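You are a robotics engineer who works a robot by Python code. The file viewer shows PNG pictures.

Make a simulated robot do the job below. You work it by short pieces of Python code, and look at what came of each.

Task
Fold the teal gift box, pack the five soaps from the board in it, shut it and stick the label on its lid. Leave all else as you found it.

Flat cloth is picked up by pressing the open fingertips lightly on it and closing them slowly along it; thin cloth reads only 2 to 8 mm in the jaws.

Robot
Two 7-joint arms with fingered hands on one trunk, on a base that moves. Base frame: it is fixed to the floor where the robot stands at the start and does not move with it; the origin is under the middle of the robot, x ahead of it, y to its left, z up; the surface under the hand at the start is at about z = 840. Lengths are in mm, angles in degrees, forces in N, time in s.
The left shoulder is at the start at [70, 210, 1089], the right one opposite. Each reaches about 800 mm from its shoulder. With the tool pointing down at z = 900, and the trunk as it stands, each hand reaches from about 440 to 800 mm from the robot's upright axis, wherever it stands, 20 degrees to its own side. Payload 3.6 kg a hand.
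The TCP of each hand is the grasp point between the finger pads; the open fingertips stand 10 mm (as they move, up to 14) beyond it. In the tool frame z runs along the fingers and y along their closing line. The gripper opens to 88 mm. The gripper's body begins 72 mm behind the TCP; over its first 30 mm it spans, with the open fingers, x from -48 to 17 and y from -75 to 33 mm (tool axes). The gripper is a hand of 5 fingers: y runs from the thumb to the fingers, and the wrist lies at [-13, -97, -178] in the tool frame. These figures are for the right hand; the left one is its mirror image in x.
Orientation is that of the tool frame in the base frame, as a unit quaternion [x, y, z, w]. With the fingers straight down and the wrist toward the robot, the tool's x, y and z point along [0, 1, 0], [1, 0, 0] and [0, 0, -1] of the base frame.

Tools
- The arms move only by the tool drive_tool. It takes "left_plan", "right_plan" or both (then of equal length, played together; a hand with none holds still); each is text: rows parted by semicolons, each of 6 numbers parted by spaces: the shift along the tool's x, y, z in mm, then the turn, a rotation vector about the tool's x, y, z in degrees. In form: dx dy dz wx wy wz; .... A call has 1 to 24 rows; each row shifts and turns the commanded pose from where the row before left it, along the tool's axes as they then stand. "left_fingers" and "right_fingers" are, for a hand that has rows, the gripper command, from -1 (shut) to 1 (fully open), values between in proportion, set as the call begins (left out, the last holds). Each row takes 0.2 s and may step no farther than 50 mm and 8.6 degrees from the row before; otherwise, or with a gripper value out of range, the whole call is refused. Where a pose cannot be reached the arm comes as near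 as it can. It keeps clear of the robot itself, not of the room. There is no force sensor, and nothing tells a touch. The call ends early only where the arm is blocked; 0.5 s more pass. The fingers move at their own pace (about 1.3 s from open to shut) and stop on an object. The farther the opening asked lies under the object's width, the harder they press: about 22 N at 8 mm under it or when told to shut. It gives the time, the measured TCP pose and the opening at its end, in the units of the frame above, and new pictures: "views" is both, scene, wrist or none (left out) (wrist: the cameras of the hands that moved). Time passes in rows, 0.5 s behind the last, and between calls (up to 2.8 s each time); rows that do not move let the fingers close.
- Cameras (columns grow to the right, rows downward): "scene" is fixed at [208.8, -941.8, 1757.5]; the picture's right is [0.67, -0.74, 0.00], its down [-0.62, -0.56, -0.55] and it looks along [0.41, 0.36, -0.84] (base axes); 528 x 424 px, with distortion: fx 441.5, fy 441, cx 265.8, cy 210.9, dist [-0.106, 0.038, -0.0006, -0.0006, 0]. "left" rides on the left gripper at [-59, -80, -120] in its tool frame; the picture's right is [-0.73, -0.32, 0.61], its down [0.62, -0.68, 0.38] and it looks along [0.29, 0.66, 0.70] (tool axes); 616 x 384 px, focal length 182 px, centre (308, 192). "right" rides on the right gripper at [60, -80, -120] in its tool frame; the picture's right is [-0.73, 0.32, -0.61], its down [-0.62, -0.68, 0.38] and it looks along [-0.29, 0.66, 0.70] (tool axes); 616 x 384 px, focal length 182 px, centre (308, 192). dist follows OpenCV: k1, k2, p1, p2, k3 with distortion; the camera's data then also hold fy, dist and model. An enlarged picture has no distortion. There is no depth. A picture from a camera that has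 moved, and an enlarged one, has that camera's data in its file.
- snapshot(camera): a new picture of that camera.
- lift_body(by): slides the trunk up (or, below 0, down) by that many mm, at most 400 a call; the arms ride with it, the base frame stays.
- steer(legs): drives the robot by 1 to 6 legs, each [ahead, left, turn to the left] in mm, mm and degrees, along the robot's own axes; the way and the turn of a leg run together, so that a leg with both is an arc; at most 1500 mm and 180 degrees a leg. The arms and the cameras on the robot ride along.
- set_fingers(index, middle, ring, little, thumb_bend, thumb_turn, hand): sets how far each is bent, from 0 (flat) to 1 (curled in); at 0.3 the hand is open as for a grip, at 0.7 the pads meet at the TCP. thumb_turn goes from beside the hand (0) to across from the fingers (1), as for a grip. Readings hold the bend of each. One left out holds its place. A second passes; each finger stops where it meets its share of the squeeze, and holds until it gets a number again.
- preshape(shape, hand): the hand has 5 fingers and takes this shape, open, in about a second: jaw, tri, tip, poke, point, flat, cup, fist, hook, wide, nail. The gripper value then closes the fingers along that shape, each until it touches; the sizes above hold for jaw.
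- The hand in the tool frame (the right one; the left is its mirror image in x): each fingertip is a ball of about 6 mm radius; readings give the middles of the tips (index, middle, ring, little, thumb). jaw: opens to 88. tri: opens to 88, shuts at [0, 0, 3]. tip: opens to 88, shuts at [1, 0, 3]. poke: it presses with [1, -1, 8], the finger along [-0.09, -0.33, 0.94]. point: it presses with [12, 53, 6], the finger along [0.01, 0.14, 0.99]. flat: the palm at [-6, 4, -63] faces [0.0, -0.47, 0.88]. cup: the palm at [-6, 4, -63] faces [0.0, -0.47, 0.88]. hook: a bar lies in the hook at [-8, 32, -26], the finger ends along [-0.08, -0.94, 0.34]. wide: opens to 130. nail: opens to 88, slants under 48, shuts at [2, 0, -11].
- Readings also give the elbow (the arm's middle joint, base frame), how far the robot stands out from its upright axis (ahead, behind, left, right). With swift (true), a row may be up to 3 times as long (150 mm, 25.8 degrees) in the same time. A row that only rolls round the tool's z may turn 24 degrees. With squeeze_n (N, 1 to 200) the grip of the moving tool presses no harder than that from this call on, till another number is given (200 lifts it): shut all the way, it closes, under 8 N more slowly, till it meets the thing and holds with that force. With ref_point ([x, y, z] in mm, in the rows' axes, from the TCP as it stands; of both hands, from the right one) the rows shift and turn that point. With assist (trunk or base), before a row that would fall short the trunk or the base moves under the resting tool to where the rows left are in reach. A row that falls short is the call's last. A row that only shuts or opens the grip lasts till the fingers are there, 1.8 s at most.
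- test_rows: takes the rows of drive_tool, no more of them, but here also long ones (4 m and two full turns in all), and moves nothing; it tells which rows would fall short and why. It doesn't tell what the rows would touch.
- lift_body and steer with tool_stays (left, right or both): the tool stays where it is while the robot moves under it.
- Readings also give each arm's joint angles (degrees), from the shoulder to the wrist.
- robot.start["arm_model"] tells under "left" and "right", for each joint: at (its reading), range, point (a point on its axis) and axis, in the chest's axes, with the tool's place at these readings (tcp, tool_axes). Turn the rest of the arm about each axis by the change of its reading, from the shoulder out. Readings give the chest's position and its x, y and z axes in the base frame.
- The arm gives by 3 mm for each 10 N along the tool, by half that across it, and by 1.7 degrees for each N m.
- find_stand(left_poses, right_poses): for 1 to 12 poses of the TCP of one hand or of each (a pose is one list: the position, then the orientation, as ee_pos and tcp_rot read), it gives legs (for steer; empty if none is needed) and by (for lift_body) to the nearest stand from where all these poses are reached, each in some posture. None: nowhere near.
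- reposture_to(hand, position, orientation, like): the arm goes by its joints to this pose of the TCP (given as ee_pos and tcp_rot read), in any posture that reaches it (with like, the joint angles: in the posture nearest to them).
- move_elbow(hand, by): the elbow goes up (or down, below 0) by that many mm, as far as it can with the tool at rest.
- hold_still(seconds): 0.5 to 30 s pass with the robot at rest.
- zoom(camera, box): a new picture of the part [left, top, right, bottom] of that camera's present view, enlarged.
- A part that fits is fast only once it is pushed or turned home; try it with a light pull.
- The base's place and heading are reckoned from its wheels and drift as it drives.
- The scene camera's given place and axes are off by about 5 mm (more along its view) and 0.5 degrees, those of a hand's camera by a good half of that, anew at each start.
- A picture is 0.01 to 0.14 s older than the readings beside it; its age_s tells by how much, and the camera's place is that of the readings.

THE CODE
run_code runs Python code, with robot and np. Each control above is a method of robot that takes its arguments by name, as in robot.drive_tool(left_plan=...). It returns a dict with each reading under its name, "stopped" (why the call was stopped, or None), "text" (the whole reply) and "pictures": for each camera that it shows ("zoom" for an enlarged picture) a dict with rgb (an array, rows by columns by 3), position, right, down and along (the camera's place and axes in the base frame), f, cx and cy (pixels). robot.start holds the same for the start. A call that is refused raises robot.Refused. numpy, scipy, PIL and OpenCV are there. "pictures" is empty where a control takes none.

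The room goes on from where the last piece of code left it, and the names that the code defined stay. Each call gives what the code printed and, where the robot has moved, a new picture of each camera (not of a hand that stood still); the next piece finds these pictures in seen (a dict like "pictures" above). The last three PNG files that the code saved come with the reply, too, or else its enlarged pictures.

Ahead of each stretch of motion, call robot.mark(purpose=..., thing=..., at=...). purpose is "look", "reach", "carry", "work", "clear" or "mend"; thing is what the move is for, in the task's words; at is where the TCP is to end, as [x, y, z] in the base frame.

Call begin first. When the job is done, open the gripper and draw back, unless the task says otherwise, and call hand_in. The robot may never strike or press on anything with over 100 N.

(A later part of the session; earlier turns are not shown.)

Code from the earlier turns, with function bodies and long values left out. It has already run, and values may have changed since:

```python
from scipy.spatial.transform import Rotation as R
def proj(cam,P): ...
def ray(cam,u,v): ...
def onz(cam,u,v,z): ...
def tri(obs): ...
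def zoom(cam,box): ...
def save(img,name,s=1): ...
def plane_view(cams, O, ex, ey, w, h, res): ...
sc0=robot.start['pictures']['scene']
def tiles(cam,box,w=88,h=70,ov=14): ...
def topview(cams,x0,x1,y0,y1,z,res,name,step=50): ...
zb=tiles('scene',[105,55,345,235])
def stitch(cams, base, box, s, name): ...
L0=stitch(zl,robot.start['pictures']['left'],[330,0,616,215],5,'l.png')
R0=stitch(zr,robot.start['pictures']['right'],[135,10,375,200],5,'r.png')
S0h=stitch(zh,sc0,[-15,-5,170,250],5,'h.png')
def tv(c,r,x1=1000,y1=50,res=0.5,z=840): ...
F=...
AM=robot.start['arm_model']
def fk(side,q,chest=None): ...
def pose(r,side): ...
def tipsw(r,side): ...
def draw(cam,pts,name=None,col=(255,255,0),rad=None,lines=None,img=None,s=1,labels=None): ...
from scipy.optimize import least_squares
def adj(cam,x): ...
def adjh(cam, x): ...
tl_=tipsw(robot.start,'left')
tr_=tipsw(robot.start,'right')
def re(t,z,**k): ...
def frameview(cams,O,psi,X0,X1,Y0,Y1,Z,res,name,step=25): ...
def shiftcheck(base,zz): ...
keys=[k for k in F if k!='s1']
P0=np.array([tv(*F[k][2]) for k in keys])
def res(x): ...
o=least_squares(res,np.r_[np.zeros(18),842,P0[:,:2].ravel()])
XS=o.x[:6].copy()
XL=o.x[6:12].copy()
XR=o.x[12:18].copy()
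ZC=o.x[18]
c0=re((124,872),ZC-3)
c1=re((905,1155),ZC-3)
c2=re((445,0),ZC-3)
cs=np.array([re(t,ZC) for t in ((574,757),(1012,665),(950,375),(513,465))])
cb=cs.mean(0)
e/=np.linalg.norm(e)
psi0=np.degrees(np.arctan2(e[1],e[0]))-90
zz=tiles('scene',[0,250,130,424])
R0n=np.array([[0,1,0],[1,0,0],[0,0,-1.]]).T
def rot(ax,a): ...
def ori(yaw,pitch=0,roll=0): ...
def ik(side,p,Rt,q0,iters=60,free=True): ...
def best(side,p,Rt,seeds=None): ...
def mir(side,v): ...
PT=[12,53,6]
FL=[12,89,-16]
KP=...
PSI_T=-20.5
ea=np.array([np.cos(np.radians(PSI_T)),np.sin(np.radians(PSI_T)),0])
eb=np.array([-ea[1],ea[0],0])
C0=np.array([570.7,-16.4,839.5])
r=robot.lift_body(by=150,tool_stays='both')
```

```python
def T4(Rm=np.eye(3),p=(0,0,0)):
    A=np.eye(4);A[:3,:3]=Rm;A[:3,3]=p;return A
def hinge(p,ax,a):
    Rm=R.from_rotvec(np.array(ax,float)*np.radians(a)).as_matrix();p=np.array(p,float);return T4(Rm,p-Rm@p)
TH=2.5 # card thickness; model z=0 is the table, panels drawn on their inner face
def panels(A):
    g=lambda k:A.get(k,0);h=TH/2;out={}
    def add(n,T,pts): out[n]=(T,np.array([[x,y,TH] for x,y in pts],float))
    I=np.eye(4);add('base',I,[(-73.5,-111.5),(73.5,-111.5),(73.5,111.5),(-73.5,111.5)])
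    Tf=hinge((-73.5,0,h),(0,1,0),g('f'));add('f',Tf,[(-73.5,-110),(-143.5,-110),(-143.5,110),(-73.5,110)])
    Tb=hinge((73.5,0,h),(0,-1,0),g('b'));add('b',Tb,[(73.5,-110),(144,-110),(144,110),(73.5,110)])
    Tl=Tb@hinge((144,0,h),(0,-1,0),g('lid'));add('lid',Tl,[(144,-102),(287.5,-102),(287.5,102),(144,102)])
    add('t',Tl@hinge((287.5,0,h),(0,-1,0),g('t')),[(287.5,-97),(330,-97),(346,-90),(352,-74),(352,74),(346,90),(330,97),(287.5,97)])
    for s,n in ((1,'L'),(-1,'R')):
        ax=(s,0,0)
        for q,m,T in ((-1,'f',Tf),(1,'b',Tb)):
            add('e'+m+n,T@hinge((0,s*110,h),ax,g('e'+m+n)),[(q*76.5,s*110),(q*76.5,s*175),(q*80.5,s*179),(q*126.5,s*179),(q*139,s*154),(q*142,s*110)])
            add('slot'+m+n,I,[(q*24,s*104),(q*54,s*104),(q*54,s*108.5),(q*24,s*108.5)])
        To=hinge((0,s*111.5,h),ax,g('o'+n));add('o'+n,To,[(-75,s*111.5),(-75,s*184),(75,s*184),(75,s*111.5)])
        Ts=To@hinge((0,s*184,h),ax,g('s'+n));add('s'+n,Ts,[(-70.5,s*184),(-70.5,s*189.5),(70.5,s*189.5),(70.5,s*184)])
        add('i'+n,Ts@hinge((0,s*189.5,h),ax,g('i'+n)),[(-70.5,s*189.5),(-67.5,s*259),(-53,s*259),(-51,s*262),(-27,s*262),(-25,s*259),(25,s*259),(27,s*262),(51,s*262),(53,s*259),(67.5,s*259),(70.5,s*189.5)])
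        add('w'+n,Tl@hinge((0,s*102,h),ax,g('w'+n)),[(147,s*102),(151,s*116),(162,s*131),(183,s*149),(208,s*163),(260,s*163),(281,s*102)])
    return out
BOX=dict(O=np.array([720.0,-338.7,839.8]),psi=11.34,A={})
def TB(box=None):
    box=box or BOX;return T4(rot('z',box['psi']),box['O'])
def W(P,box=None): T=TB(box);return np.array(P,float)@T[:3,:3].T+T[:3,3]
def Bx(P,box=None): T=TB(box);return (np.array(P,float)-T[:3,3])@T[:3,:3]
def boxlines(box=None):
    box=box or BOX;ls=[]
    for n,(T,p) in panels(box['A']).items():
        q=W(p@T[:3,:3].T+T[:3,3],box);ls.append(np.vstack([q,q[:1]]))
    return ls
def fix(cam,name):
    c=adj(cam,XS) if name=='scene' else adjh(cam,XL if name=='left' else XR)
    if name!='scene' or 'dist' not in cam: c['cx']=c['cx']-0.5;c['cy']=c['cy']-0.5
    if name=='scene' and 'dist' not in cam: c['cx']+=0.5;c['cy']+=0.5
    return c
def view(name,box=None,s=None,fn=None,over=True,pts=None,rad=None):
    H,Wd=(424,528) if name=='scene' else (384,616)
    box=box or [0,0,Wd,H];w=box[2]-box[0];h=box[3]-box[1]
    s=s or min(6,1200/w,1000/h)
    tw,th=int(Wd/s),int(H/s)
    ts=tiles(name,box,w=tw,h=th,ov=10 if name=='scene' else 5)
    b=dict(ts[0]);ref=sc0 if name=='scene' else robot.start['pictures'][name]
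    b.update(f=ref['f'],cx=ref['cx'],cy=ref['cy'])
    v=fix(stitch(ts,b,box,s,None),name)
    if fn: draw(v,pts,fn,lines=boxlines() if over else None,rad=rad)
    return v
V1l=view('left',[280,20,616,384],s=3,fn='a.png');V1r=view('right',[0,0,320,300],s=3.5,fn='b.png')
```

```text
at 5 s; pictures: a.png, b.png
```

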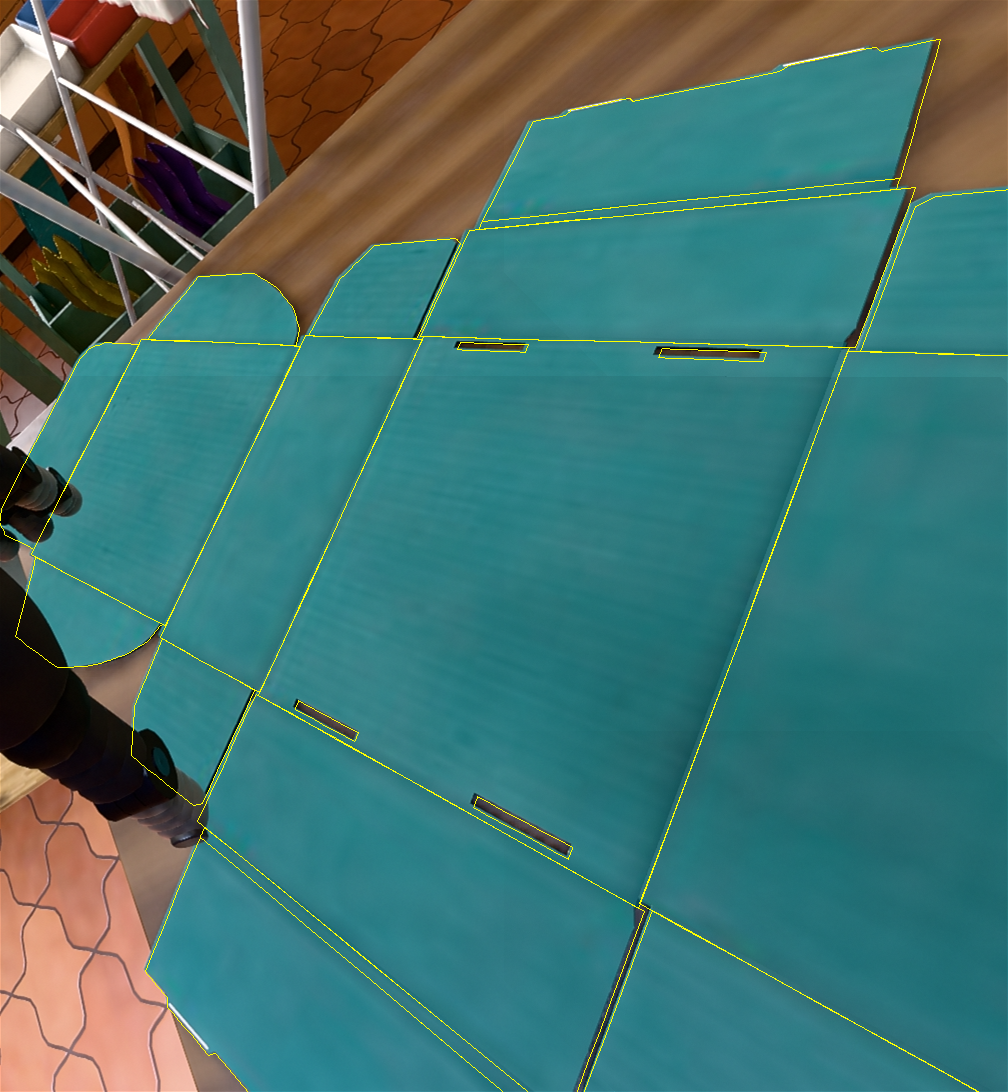

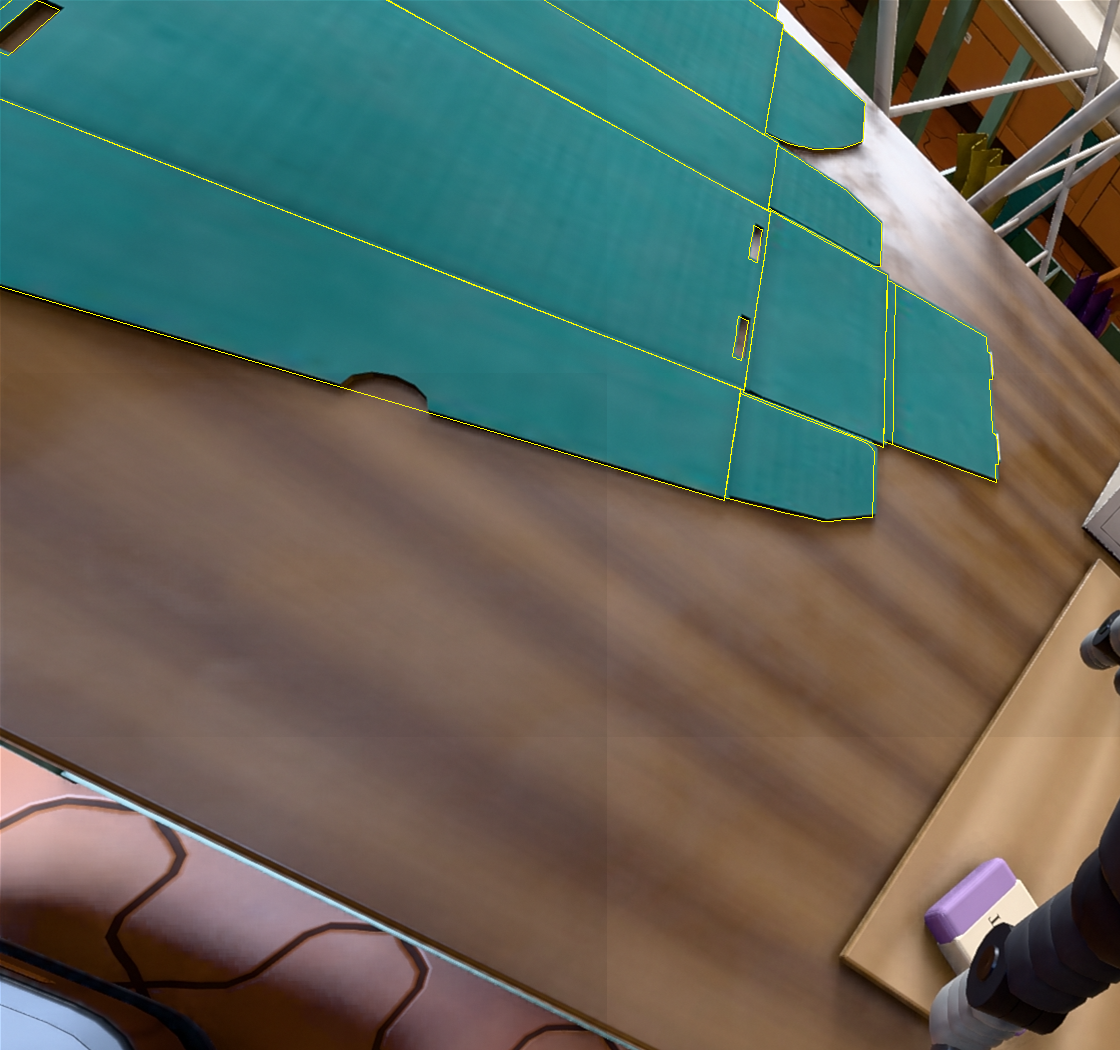

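```python
from scipy.spatial.transform import Slerp
CMD={s:pose(r,s) for s in ('left','right')};LAST=r;LOG=[]
def sync(sides=('left','right')):
    for s in sides: CMD[s]=pose(LAST,s)
def BP(side,P,Rb,tip=(0,0,0),box=None):
    """world TCP pose so that tool point `tip` is at box point P with box-frame orientation Rb"""
    T=TB(box);Rw=T[:3,:3]@Rb;return (W(P,box)-Rw@np.array(tip,float),Rw)
def interp(a,b,t,tip=np.zeros(3)):
    w=R.from_matrix(a[1].T@b[1]).as_rotvec();Rm=a[1]@R.from_rotvec(w*t).as_matrix()
    return ((a[0]+a[1]@tip)*(1-t)+(b[0]+b[1]@tip)*t-Rm@tip,Rm)
def nseg(a,b,mm,deg): return max(1,int(np.ceil(max(np.linalg.norm(b[0]-a[0])/mm,np.degrees(R.from_matrix(a[1].T@b[1]).magnitude())/deg)-1e-6)))
def expand(wps,mm=42,deg=8.2,start=None):
    """wps: list of dict(left=pose,right=pose,mm=..,n=..,tip=..) -> per-row poses"""
    sides=[s for s in ('left','right') if any(s in w for w in wps)]
    cur={s:(start or CMD)[s] for s in sides};out={s:[] for s in sides}
    for w in wps:
        n=max([nseg(cur[s],w[s],w.get('mm',mm),deg) for s in sides if s in w]+[w.get('n',1)])
        for s in sides:
            b=w.get(s,cur[s])
            out[s]+=[interp(cur[s],b,(i+1)/n,np.array(w.get('tip',[0,0,0]),float)) for i in range(n)];cur[s]=b
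    return out
def rows(start,ps):
    o=[];c=start
    for p in ps:
        d=c[1].T@(p[0]-c[0]);w=np.degrees(R.from_matrix(c[1].T@p[1]).as_rotvec())
        o.append(' '.join('%.3f'%v for v in np.r_[d,w]));c=p
    return '; '.join(o)
def eul(Rw,box=None):
    M=TB(box)[:3,:3].T@Rw@R0n.T;y,ro,p=R.from_matrix(M).as_euler('ZXY',degrees=True);return np.array([y,-p,ro])
def report(r,sides=('left','right')):
    if r.get('stopped'): print('STOPPED:',r['stopped'])
    for s in sides:
        p,Rm=pose(r,s);e=TB()[:3,:3].T@(p-CMD[s][0])
        print(s,'t',r['t'],'tcpB',Bx(p).round(1),'ypr',eul(Rm).round(1),'err',e.round(1),'%.1fdeg'%np.degrees(R.from_matrix(Rm.T@CMD[s][1]).magnitude()),'open',r[s+'_opening'],'\n  q',r[s+'_joint angles'],'elbowB',Bx(r[s+'_elbow']).round(),'bend',r[s+'_bend'],'\n  tips',r[s+'_fingertips'],'\n  tipsB',Bx(tipsw(r,s)).round(1).tolist())
def test(wps,**k):
    ex=expand(wps,**k)
    for s,ps in ex.items():
        step=int(np.ceil(len(ps)/24));sel=ps[::-1][::step][::-1]
        print(s,len(ps),'rows:',robot.test_rows(**{s+'_plan':rows(CMD[s],sel)})['text'][:600])
def go(wps,mm=42,deg=8.2,quiet=False,**kw):
    global LAST
    ex=expand(wps,mm,deg);n=len(next(iter(ex.values())));nc=int(np.ceil(n/24));sz=int(np.ceil(n/nc))
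    for i in range(0,n,sz):
        a=dict(kw) if i==0 else {k:v for k,v in kw.items() if k in('assist',)}
        for s,ps in ex.items(): a[s+'_plan']=rows(CMD[s],ps[i:i+sz])
        r=robot.drive_tool(**a);LAST=r;LOG.append(r)
        for s,ps in ex.items(): CMD[s]=ps[i:i+sz][-1]
        if r['stopped']: print(r['text']);break
    if not quiet: report(r,list(ex))
    return r
def mark(purpose,thing,ps): robot.mark(purpose=purpose,thing=thing,at=[float(round(v,1)) for v in ps[0]])
def lift(p,dz): return (p[0]+[0,0,dz],p[1])
h1=BP('left',(12,42,TH+8.4-3.5),ori(-90))
wp=[dict(left=lift(h1,40)),dict(left=lift(h1,8),mm=20),dict(left=h1,mm=5)]
BOX1=dict(O=C0+100*ea-140*eb+[0,0,0.3],psi=PSI_T,A={})
h2=BP('left',(12,42,TH+8.4-3.5),ori(-90),box=BOX1)
test(wp+[dict(left=h2,mm=20)])
mark('reach','teal gift box',h1)
r=go(wp);print(r['text'])
```

```text
left 21 rows: every row is in reach
left fingertips at the last pose, as now bent (base frame): [[619.0, -190.0, 847.0], [631.0, -196.0, 846.0], [644.0, -201.0, 849.0], [657.0, -204.0, 865.0], [658.0, -99.0, 848.0]]
left t 7.7 tcpB [11.8 41.6 11.8] ypr [-90.    0.6  -0.1] err [-0.2 -0.4  4.4] 0.6deg open 87.4 
  q [75.3, 10.1, -108.6, 65.6, 84.0, -27.4, 1.0] elbowB [ -3. 407. 313.] bend [0.3, 0.29, 0.3, 0.3, 0.3, 0.97] 
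  tips [[-6.3, 49.1, 2.2], [8.4, 50.8, 2.9], [23.2, 50.1, -0.7], [36.3, 48.4, -16.1], [-0.1, -50.4, 1.0]] 
  tipsB [[5.5, -7.5, 10.1], [20.2, -9.2, 9.4], [35.0, -8.5, 13.0], [48.1, -6.6, 28.3], [11.7, 92.0, 10.3]]
t: 7.7
left_ee_pos: [723.4, -295.6, 851.6]
left_tcp_rot: [0.995, 0.099, 0.0, 0.005]
left_opening: 87.4
left_shape: jaw
left_bend: [0.3, 0.29, 0.3, 0.3, 0.3, 0.97]
left_fingertips: [[-6.3, 49.1, 2.2], [8.4, 50.8, 2.9], [23.2, 50.1, -0.7], [36.3, 48.4, -16.1], [-0.1, -50.4, 1.0]]
left_joint angles: [75.3, 10.1, -108.6, 65.6, 84.0, -27.4, 1.0]
left_elbow: [637.0, 59.5, 1152.5]
right_ee_pos: [442.3, -568.6, 995.6]
right_tcp_rot: [0.82, 0.573, 0.001, -0.001]
right_opening: 87.8
right_shape: jaw
right_bend: [0.3, 0.3, 0.3, 0.3, 0.3, 0.97]
right_fingertips: [[4.7, 48.8, 1.9], [-9.2, 50.6, 2.9], [-22.7, 49.9, -0.2], [-35.7, 47.6, -15.8], [0.2, -50.8, 1.3]]
right_joint angles: [24.8, 108.3, -50.5, 126.0, 59.5, -29.7, 46.9]
right_elbow: [90.2, -536.8, 1315.4]
left joints allow a turn about the tool's z of: [0.0, 0.0]
trunk travel left (down, up): [-775.0, 165.0]
robot x, y, heading: [213.3, -36.4, -20.2]
stands out: [630.0, 267.0, 311.0, 578.0]
chest position: [214.5, -39.9, 1240.4]
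chest axes: [[0.9388, -0.3445, -0.001], [0.3445, 0.9388, 0.0011], [0.0006, -0.0014, 1.0]]
at 8 s; pictures: scene, left
```

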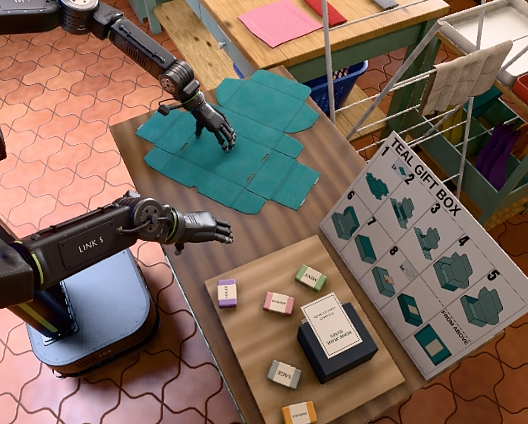

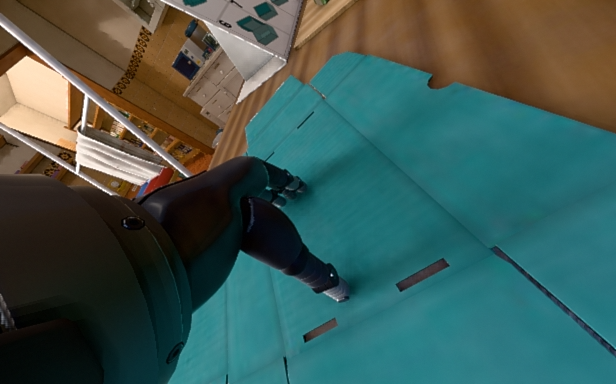

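```python
v=view('left',[255,150,400,330],s=6,fn='a.png',pts=tipsw(r,'left'),rad=6)
v=view('scene',[175,95,263,165],s=6,fn='b.png',pts=tipsw(r,'left'),rad=6)
```

```text
at 8 s; pictures: a.png, b.png
```

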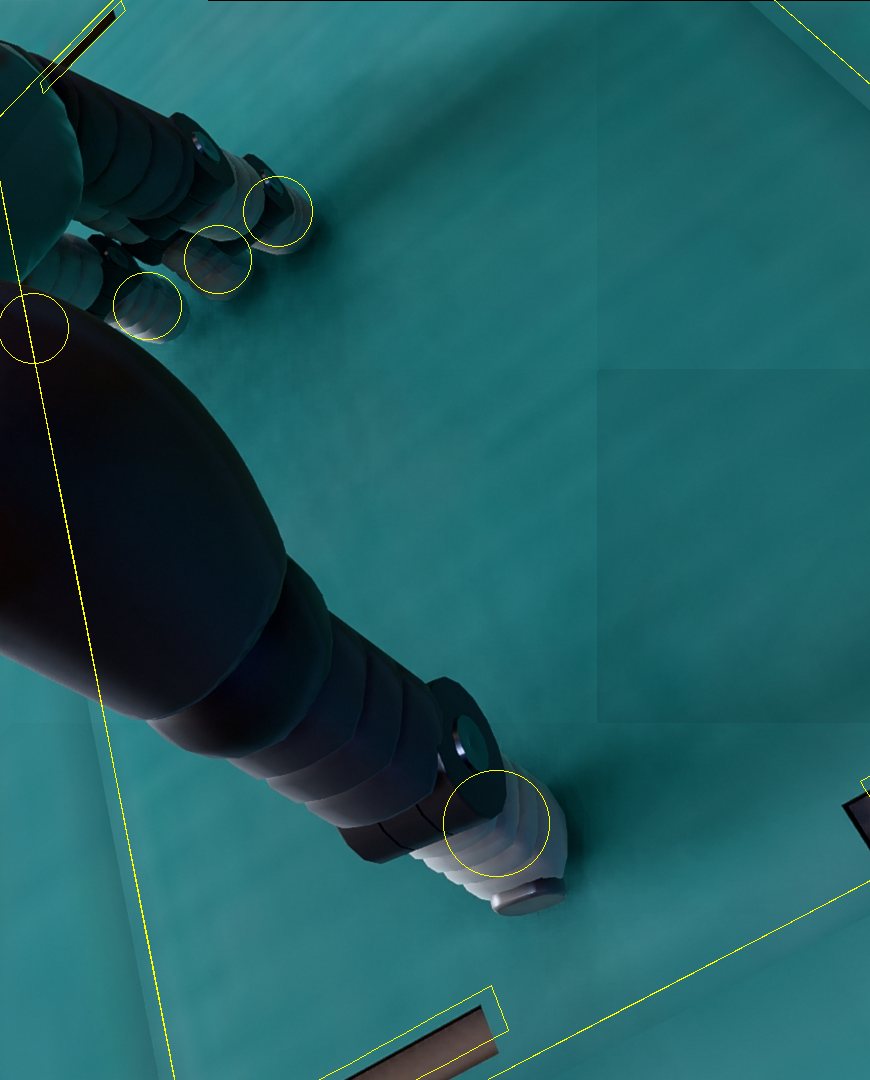

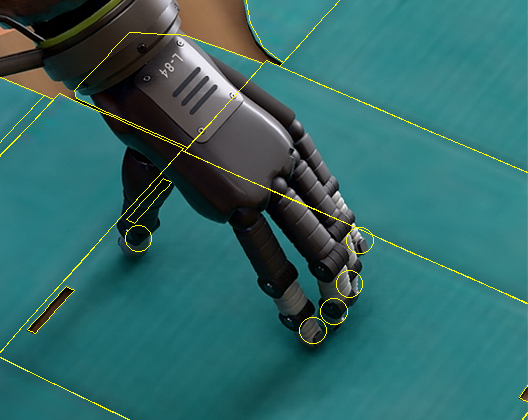

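```python
h1=lift(h1,0.7);h2=lift(h2,0.7)
hm=interp(h1,h2,0.45)
mark('carry','teal gift box',h2)
r=go([dict(left=hm,mm=14)])
B0=dict(BOX);
def carried(side,h_ref,box_ref):
    p,Rm=pose(LAST,side);dpsi=eul(Rm,box_ref)[0]-eul(h_ref[1],box_ref)[0]
    O=p+rot('z',dpsi)@(box_ref['O']-h_ref[0]);O[2]=box_ref['O'][2]
    return dict(O=O,psi=box_ref['psi']+dpsi,A=box_ref['A'])
BOX=carried('left',h1,B0)
v=view('scene',[90,60,330,260],fn='a.png')
```

```text
left t 9.6 tcpB [-10.5 112.7  11. ] ypr [-104.3    0.8    0.2] err [ 0.8 -1.8  2.9] 0.8deg open 81.8 
  q [76.3, 23.1, -109.3, 82.8, 90.1, -27.0, -16.4] elbowB [ 25. 468. 321.] bend [0.3, 0.3, 0.3, 0.3, 0.35, 0.97] 
  tips [[-4.4, 49.7, 2.3], [10.3, 49.5, 3.2], [23.2, 50.1, -0.7], [36.3, 48.4, -16.1], [-0.1, -50.4, 1.0]] 
  tipsB [[-27.0, 65.6, 9.4], [-12.7, 62.1, 8.5], [-0.4, 58.4, 12.5], [12.7, 57.0, 27.9], [1.9, 161.5, 9.3]]
at 10 s; pictures: scene, left, a.png
```

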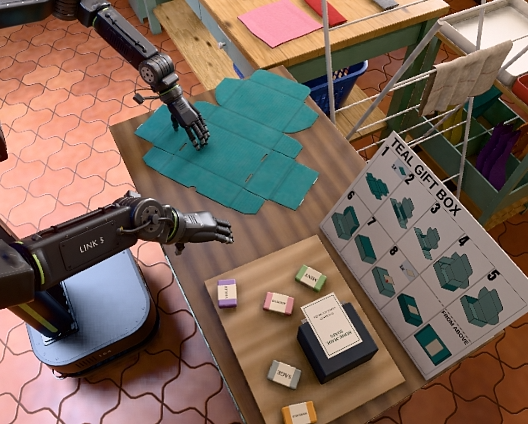

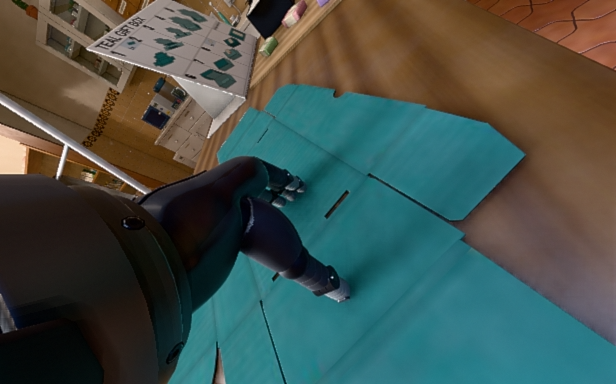

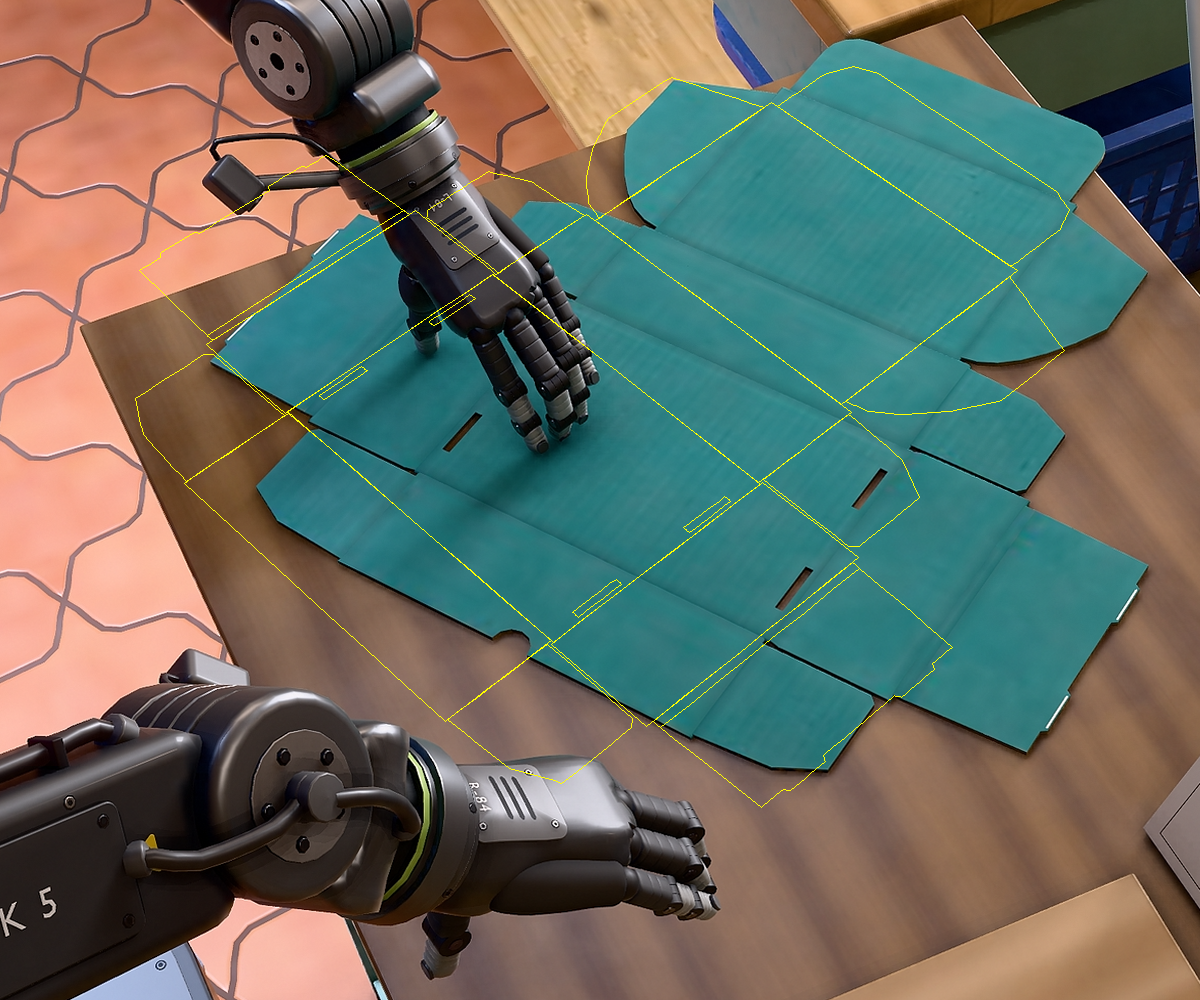

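```python
BOX=dict(B0)
print(r['text'])
v=view('left',[255,80,540,330],s=4,fn='a.png',pts=tipsw(r,'left'),rad=6)
v=view('scene',[150,95,238,165],s=6,fn='b.png',pts=tipsw(r,'left'),rad=6)
v=view('left',[300,250,370,320],s=6,fn=None);save(v['rgb'],'c.png',2)
```

```text
t: 9.6
left_ee_pos: [687.6, -230.3, 850.8]
left_tcp_rot: [1.0, -0.026, 0.002, 0.007]
left_opening: 81.8
left_shape: jaw
left_bend: [0.3, 0.3, 0.3, 0.3, 0.35, 0.97]
left_fingertips: [[-4.4, 49.7, 2.3], [10.3, 49.5, 3.2], [23.2, 50.1, -0.7], [36.3, 48.4, -16.1], [-0.1, -50.4, 1.0]]
left_joint angles: [76.3, 23.1, -109.3, 82.8, 90.1, -27.0, -16.4]
left_elbow: [652.8, 125.2, 1160.9]
right_ee_pos: [443.0, -569.2, 995.2]
right_tcp_rot: [0.82, 0.572, 0.001, -0.001]
right_opening: 87.8
right_shape: jaw
right_bend: [0.3, 0.3, 0.3, 0.3, 0.3, 0.97]
right_fingertips: [[4.7, 48.8, 1.9], [-9.2, 50.6, 2.9], [-22.7, 49.9, -0.2], [-35.7, 47.6, -15.8], [0.2, -50.8, 1.3]]
right_joint angles: [24.8, 108.6, -50.1, 126.2, 60.1, -29.8, 46.7]
right_elbow: [89.9, -534.3, 1318.3]
left joints allow a turn about the tool's z of: [70.0, 0.0]
trunk travel left (down, up): [-775.0, 165.0]
robot x, y, heading: [213.3, -36.4, -20.2]
stands out: [568.0, 267.0, 378.0, 578.0]
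chest position: [214.6, -43.1, 1237.9]
chest axes: [[0.9388, -0.3446, -0.0019], [0.3446, 0.9387, 0.0016], [0.0012, -0.0022, 1.0]]
at 10 s; pictures: a.png, b.png, c.png
```

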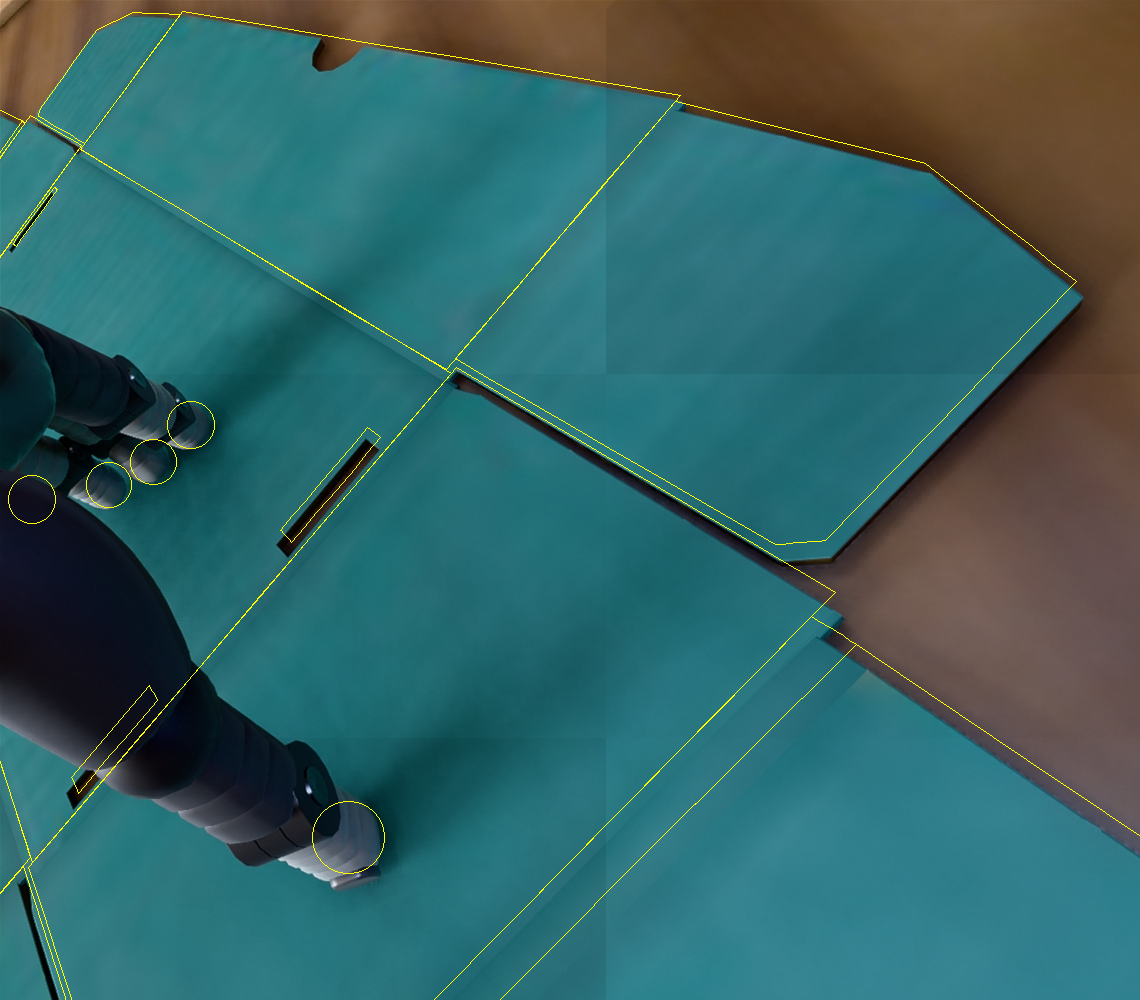

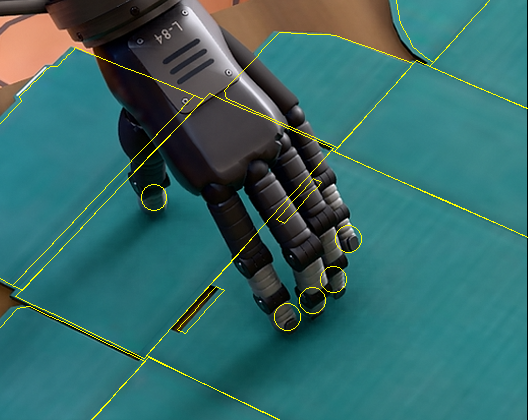

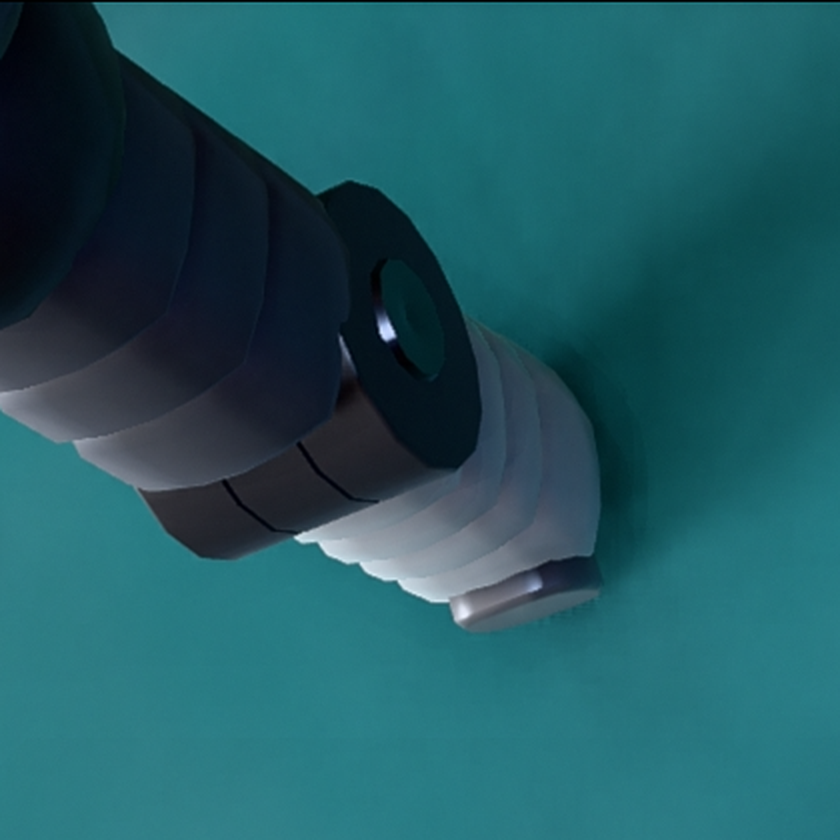

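```python
def gv(op,full=88): return float(np.clip(2*op/full-1,-1,1))
hov=BP('right',(-165,-24,32),ori(0,15),tip=(0,-26,-8))
wp=[dict(right=lift(hov,30)),dict(right=hov,mm=20)]
test(wp)
mark('reach','front wall of the teal gift box',hov)
r=robot.preshape(shape='nail',hand='right');LAST=r;report(r,['right'])
r=go(wp,right_fingers=gv(40))
v=view('right',[230,130,400,330],s=5,fn='a.png',pts=tipsw(r,'right'),rad=6)
v=view('scene',[130,130,218,220],s=6,fn=None);draw(v,tipsw(r,'right'),'b.png',rad=6,s=2)
v=view('left',[290,20,480,160],s=6,fn='c.png',pts=tipsw(r,'right'),rad=6,over=False)
```

```text
right 8 rows: every row is in reach
right fingertips at the last pose, as now bent (base frame): [[634.0, -374.0, 883.0], [638.0, -388.0, 883.0], [640.0, -401.0, 886.0], [636.0, -415.0, 900.0], [541.0, -398.0, 859.0]]
right t 10.6 tcpB [-316.9 -171.4  155.5] ypr [-31.5  -0.    0.2] err [-0.9 -0.7  1.3] 0.1deg open 86.0 
  q [24.8, 108.6, -50.1, 126.3, 60.1, -29.8, 46.7] elbowB [-656.  -68.  479.] bend [0.31, 0.9, 0.92, 0.93, 0.33, 0.97] 
  tips [[0.0, 47.7, 2.0], [-8.2, -2.9, -35.9], [-20.6, -6.0, -42.9], [-30.3, -7.5, -48.2], [0.2, -50.8, 1.3]] 
  tipsB [[-276.2, -196.4, 153.5], [-323.7, -177.0, 191.4], [-332.8, -186.0, 198.3], [-339.2, -193.5, 203.6], [-360.1, -144.7, 154.2]]
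right t 13.6 tcpB [-142.7  -21.9   31.9] ypr [ 0.2 15.1  0. ] err [-4.9  2.1  0.9] 0.2deg open 40.7 
  q [22.8, 63.1, -54.1, 116.0, 28.2, -29.3, 33.2] elbowB [-560.  -89.  257.] bend [0.6, 0.93, 0.95, 0.96, 0.39, 1.0] 
  tips [[0.7, 26.0, -11.2], [-8.5, -2.7, -39.3], [-21.6, -5.6, -46.1], [-31.2, -7.1, -51.4], [0.3, -26.8, -11.4]] 
  tipsB [[-120.5, -21.1, 49.5], [-155.5, -30.4, 69.1], [-160.0, -43.6, 74.9], [-162.8, -53.2, 79.7], [-171.5, -21.7, 35.9]]
at 14 s; pictures: scene, right, left, a.png, b.png, c.png
```

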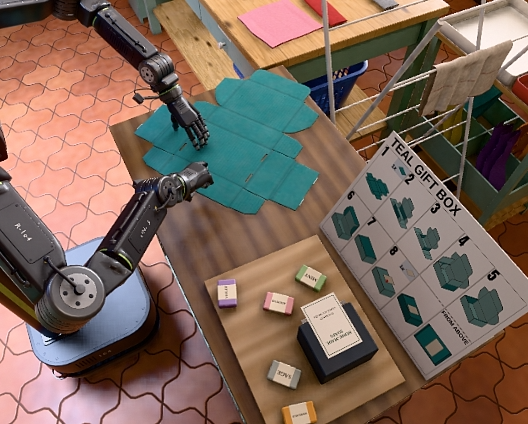

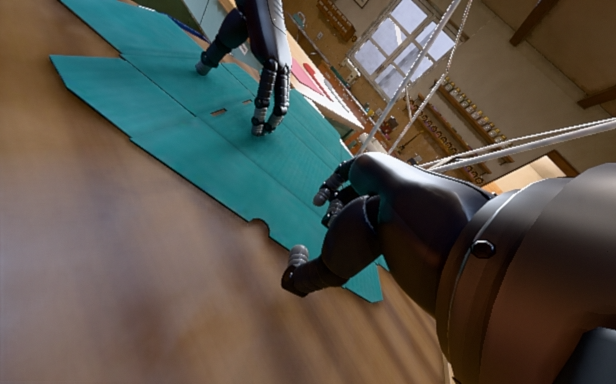

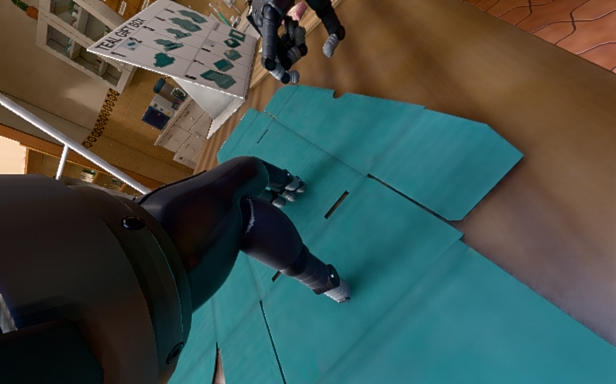

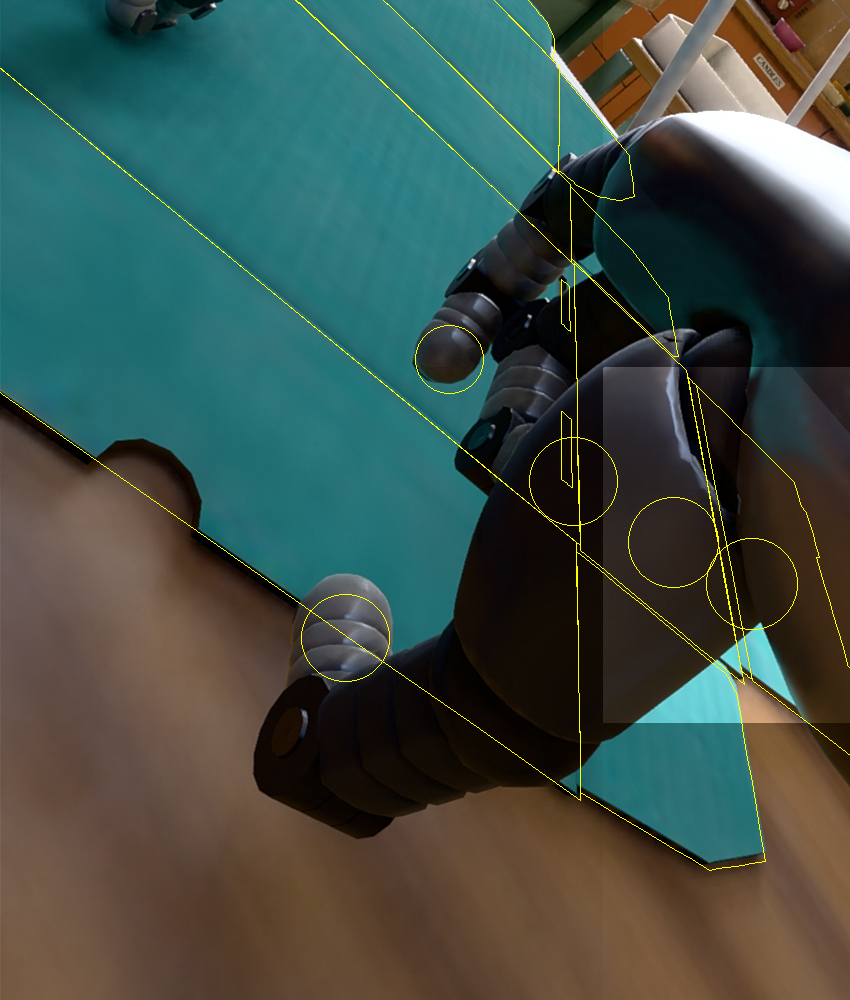

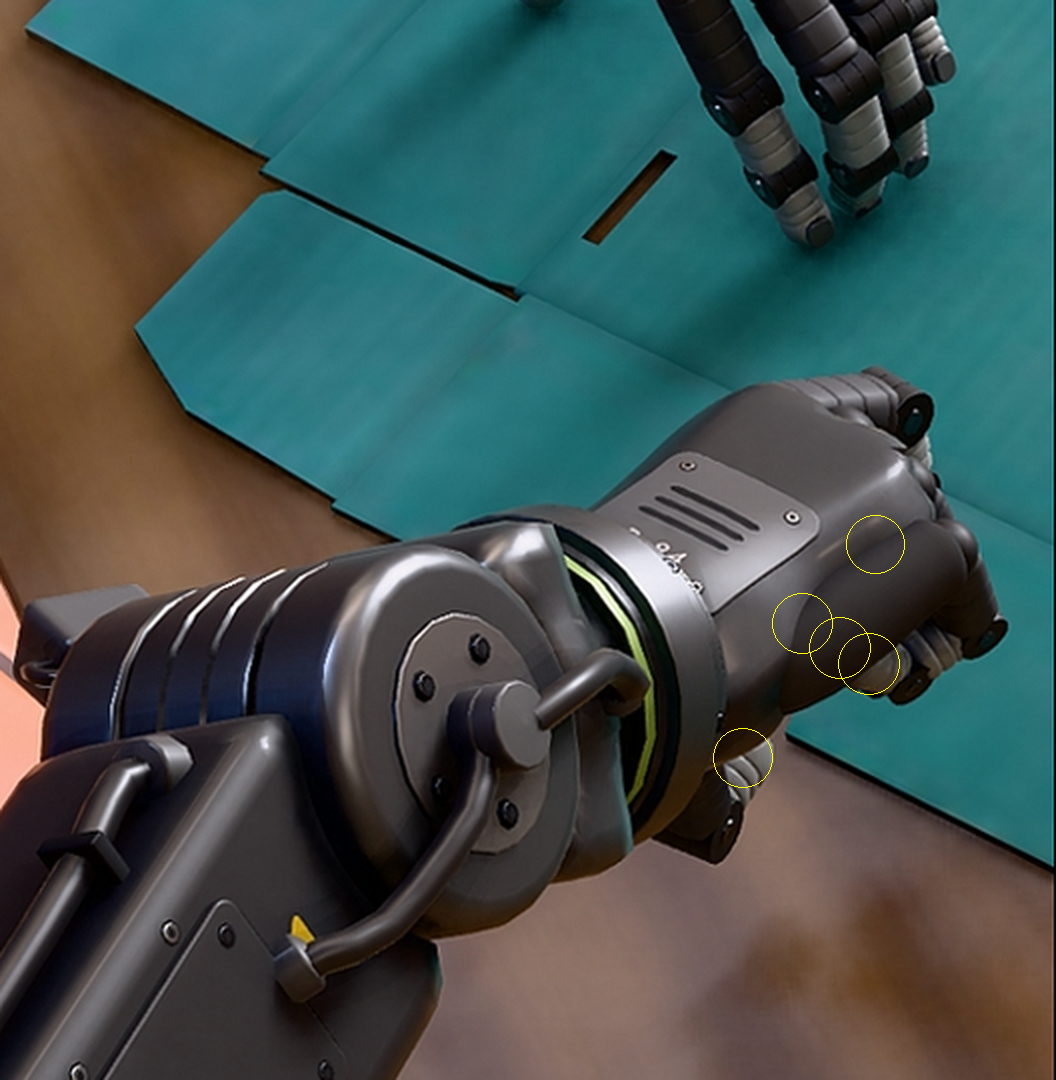

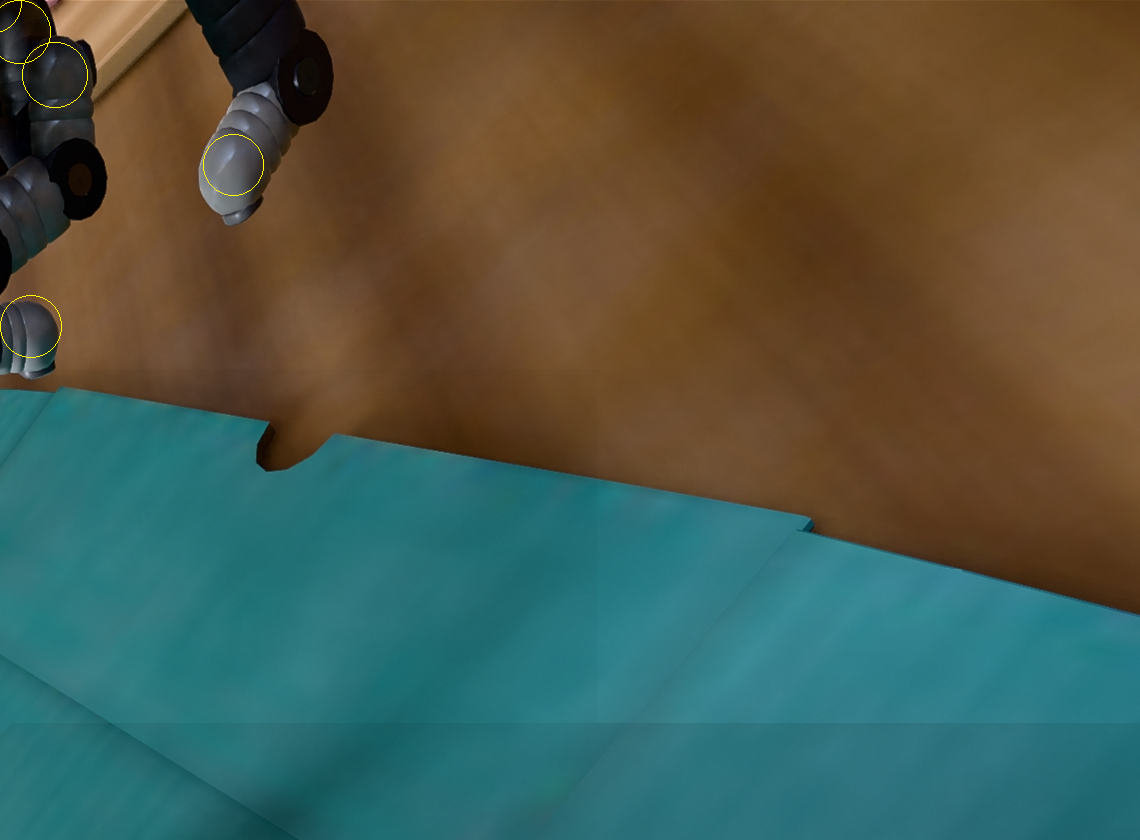

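```python
print(r['text'])
vr=view('right',[230,130,400,330],s=5);vl=view('left',[290,20,480,160],s=6)
p_,R_=pose(r,'right')
P,e=tri([(vr,289,730),(vl,306,75)]);print('IP disc',(P-p_)@R_,Bx(P),e)
P,e=tri([(vr,343,620),(vl,229,181)]);print('tip ball',(P-p_)@R_,Bx(P),e)
# nail: intersect with plane x=0.3 in tool
def on_tool_plane(cam,u,v,side,x=0,r_=None):
    p,Rm=pose(r_ or LAST,side);d=ray(cam,u,v)@Rm;o_=(cam['position']-p)@Rm;return o_+d*(x-o_[0])/d[0]
for u in ((232,222),(258,205),(205,200),(229,181)): print(u,on_tool_plane(vl,*u,'right',0.3))
vl2=view('left',[255,0,360,100],s=6);draw(vl2,tipsw(r,'right'),'a.png',rad=6,s=2)
s_=robot.snapshot(camera='right');print(s_['text'])
```

```text
t: 13.6
left_ee_pos: [687.1, -229.9, 851.1]
left_tcp_rot: [1.0, -0.025, 0.003, 0.008]
left_opening: 87.5
left_shape: jaw
left_bend: [0.3, 0.31, 0.3, 0.3, 0.29, 0.97]
left_fingertips: [[-4.4, 49.7, 2.3], [9.0, 49.1, 2.9], [23.2, 50.1, -0.7], [36.3, 48.4, -16.1], [0.3, -51.0, 1.2]]
left_joint angles: [76.3, 23.2, -109.3, 83.0, 90.2, -27.0, -16.5]
left_elbow: [650.1, 125.4, 1159.5]
right_ee_pos: [584.4, -388.2, 871.7]
right_tcp_rot: [0.627, 0.768, 0.102, 0.083]
right_opening: 40.7
right_shape: nail
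right_bend: [0.6, 0.93, 0.95, 0.96, 0.39, 1.0]
right_fingertips: [[0.7, 26.0, -11.2], [-8.5, -2.7, -39.3], [-21.6, -5.6, -46.1], [-31.2, -7.1, -51.4], [0.3, -26.8, -11.4]]
right_joint angles: [22.8, 63.1, -54.1, 116.0, 28.2, -29.3, 33.2]
right_elbow: [188.5, -536.4, 1096.9]
right joints allow a turn about the tool's z of: [60.0, -10.0]
trunk travel left (down, up): [-775.0, 165.0]
robot x, y, heading: [213.3, -36.4, -20.2]
stands out: [567.0, 267.0, 379.0, 549.0]
chest position: [215.3, -41.5, 1238.4]
chest axes: [[0.9387, -0.3446, -0.0019], [0.3446, 0.9387, 0.0011], [0.0014, -0.0017, 1.0]]
IP disc [  6.6  -43.11 -17.69] [-188.94  -15.44   37.74] [array([-0.9,  0.4]), array([-0.6, -0. ])]
tip ball [  0.94 -24.28  -9.89] [-168.71  -21.02   35.12] [array([-0.6,  0.3]), array([-0.5, -0.1])]
(232, 222) [  0.3  -22.66  -3.35]
(258, 205) [  0.3  -29.42  -2.83]
(205, 200) [  0.3  -18.46  -9.61]
(229, 181) [  0.3  -24.78  -9.64]
taken
at 14 s; pictures: a.png
```

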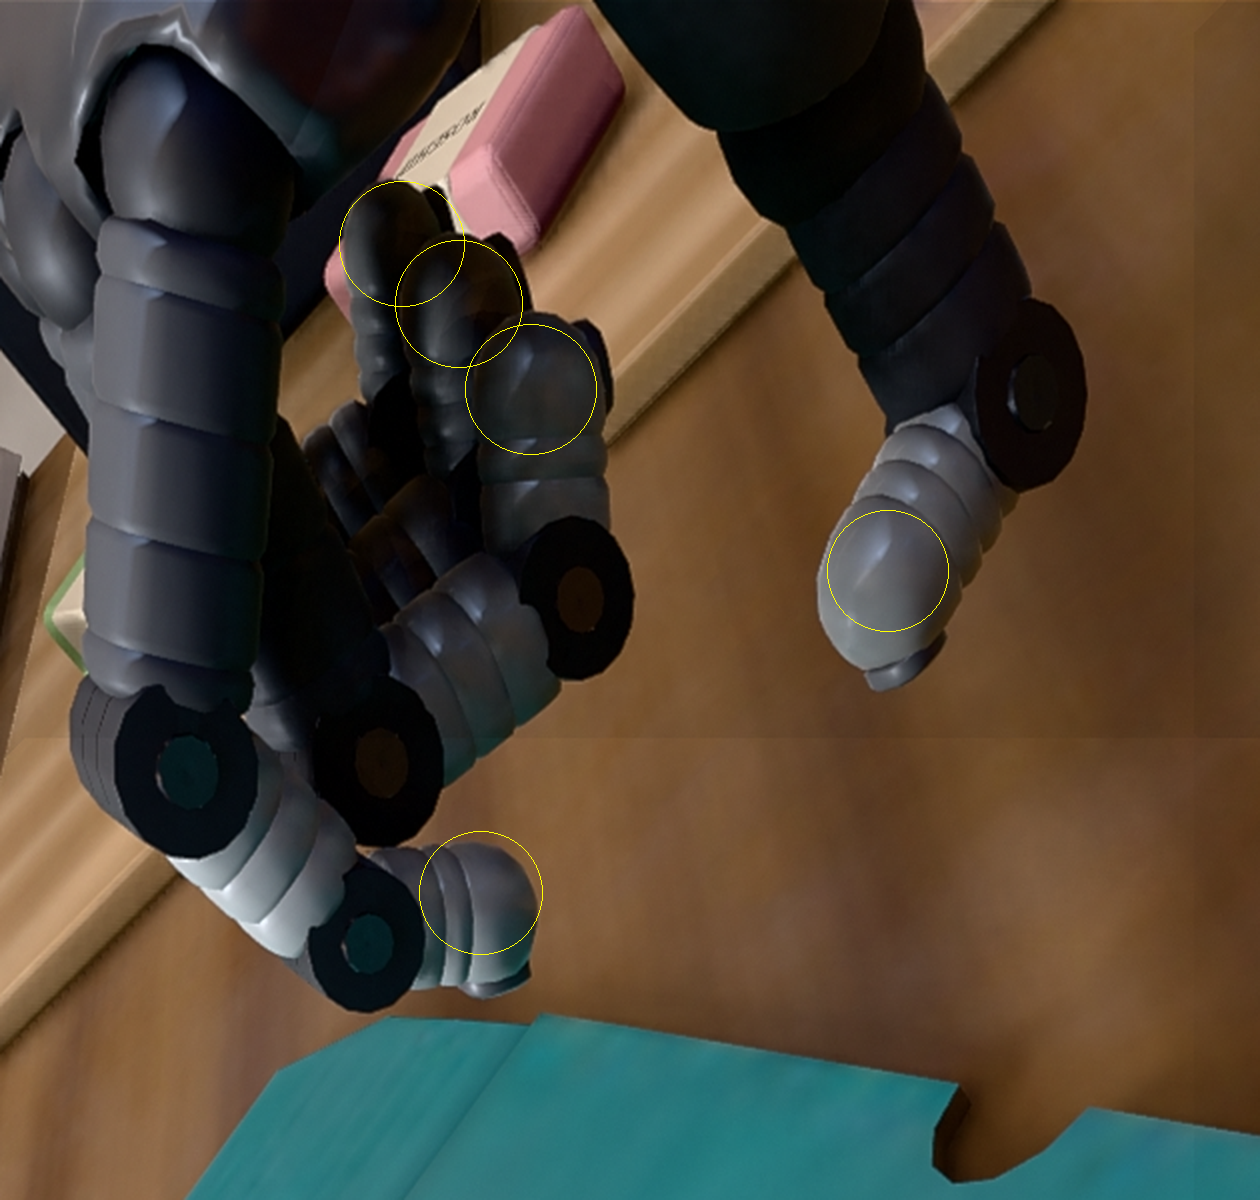

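```python
p1=BP('right',(-129,-26,5),ori(0,4))
r=go([dict(right=p1,mm=12)])
```

```text
right t 14.8 tcpB [-130.9  -25.5    5.4] ypr [ 0.   3.9 -0.1] err [-1.9  0.5  0.4] 0.1deg open 40.7 
  q [33.3, 57.6, -62.2, 109.2, 39.5, -40.0, 25.3] elbowB [-520.  -92.  251.] bend [0.6, 0.93, 0.95, 0.96, 0.39, 1.0] 
  tips [[0.7, 26.0, -11.2], [-8.5, -2.7, -39.3], [-21.6, -5.6, -46.1], [-31.2, -7.1, -51.4], [0.3, -26.8, -11.4]] 
  tipsB [[-105.7, -24.7, 18.3], [-136.2, -33.9, 44.4], [-139.6, -47.0, 51.0], [-141.4, -56.6, 56.2], [-158.4, -25.2, 14.9]]
at 15 s; pictures: scene, right
```

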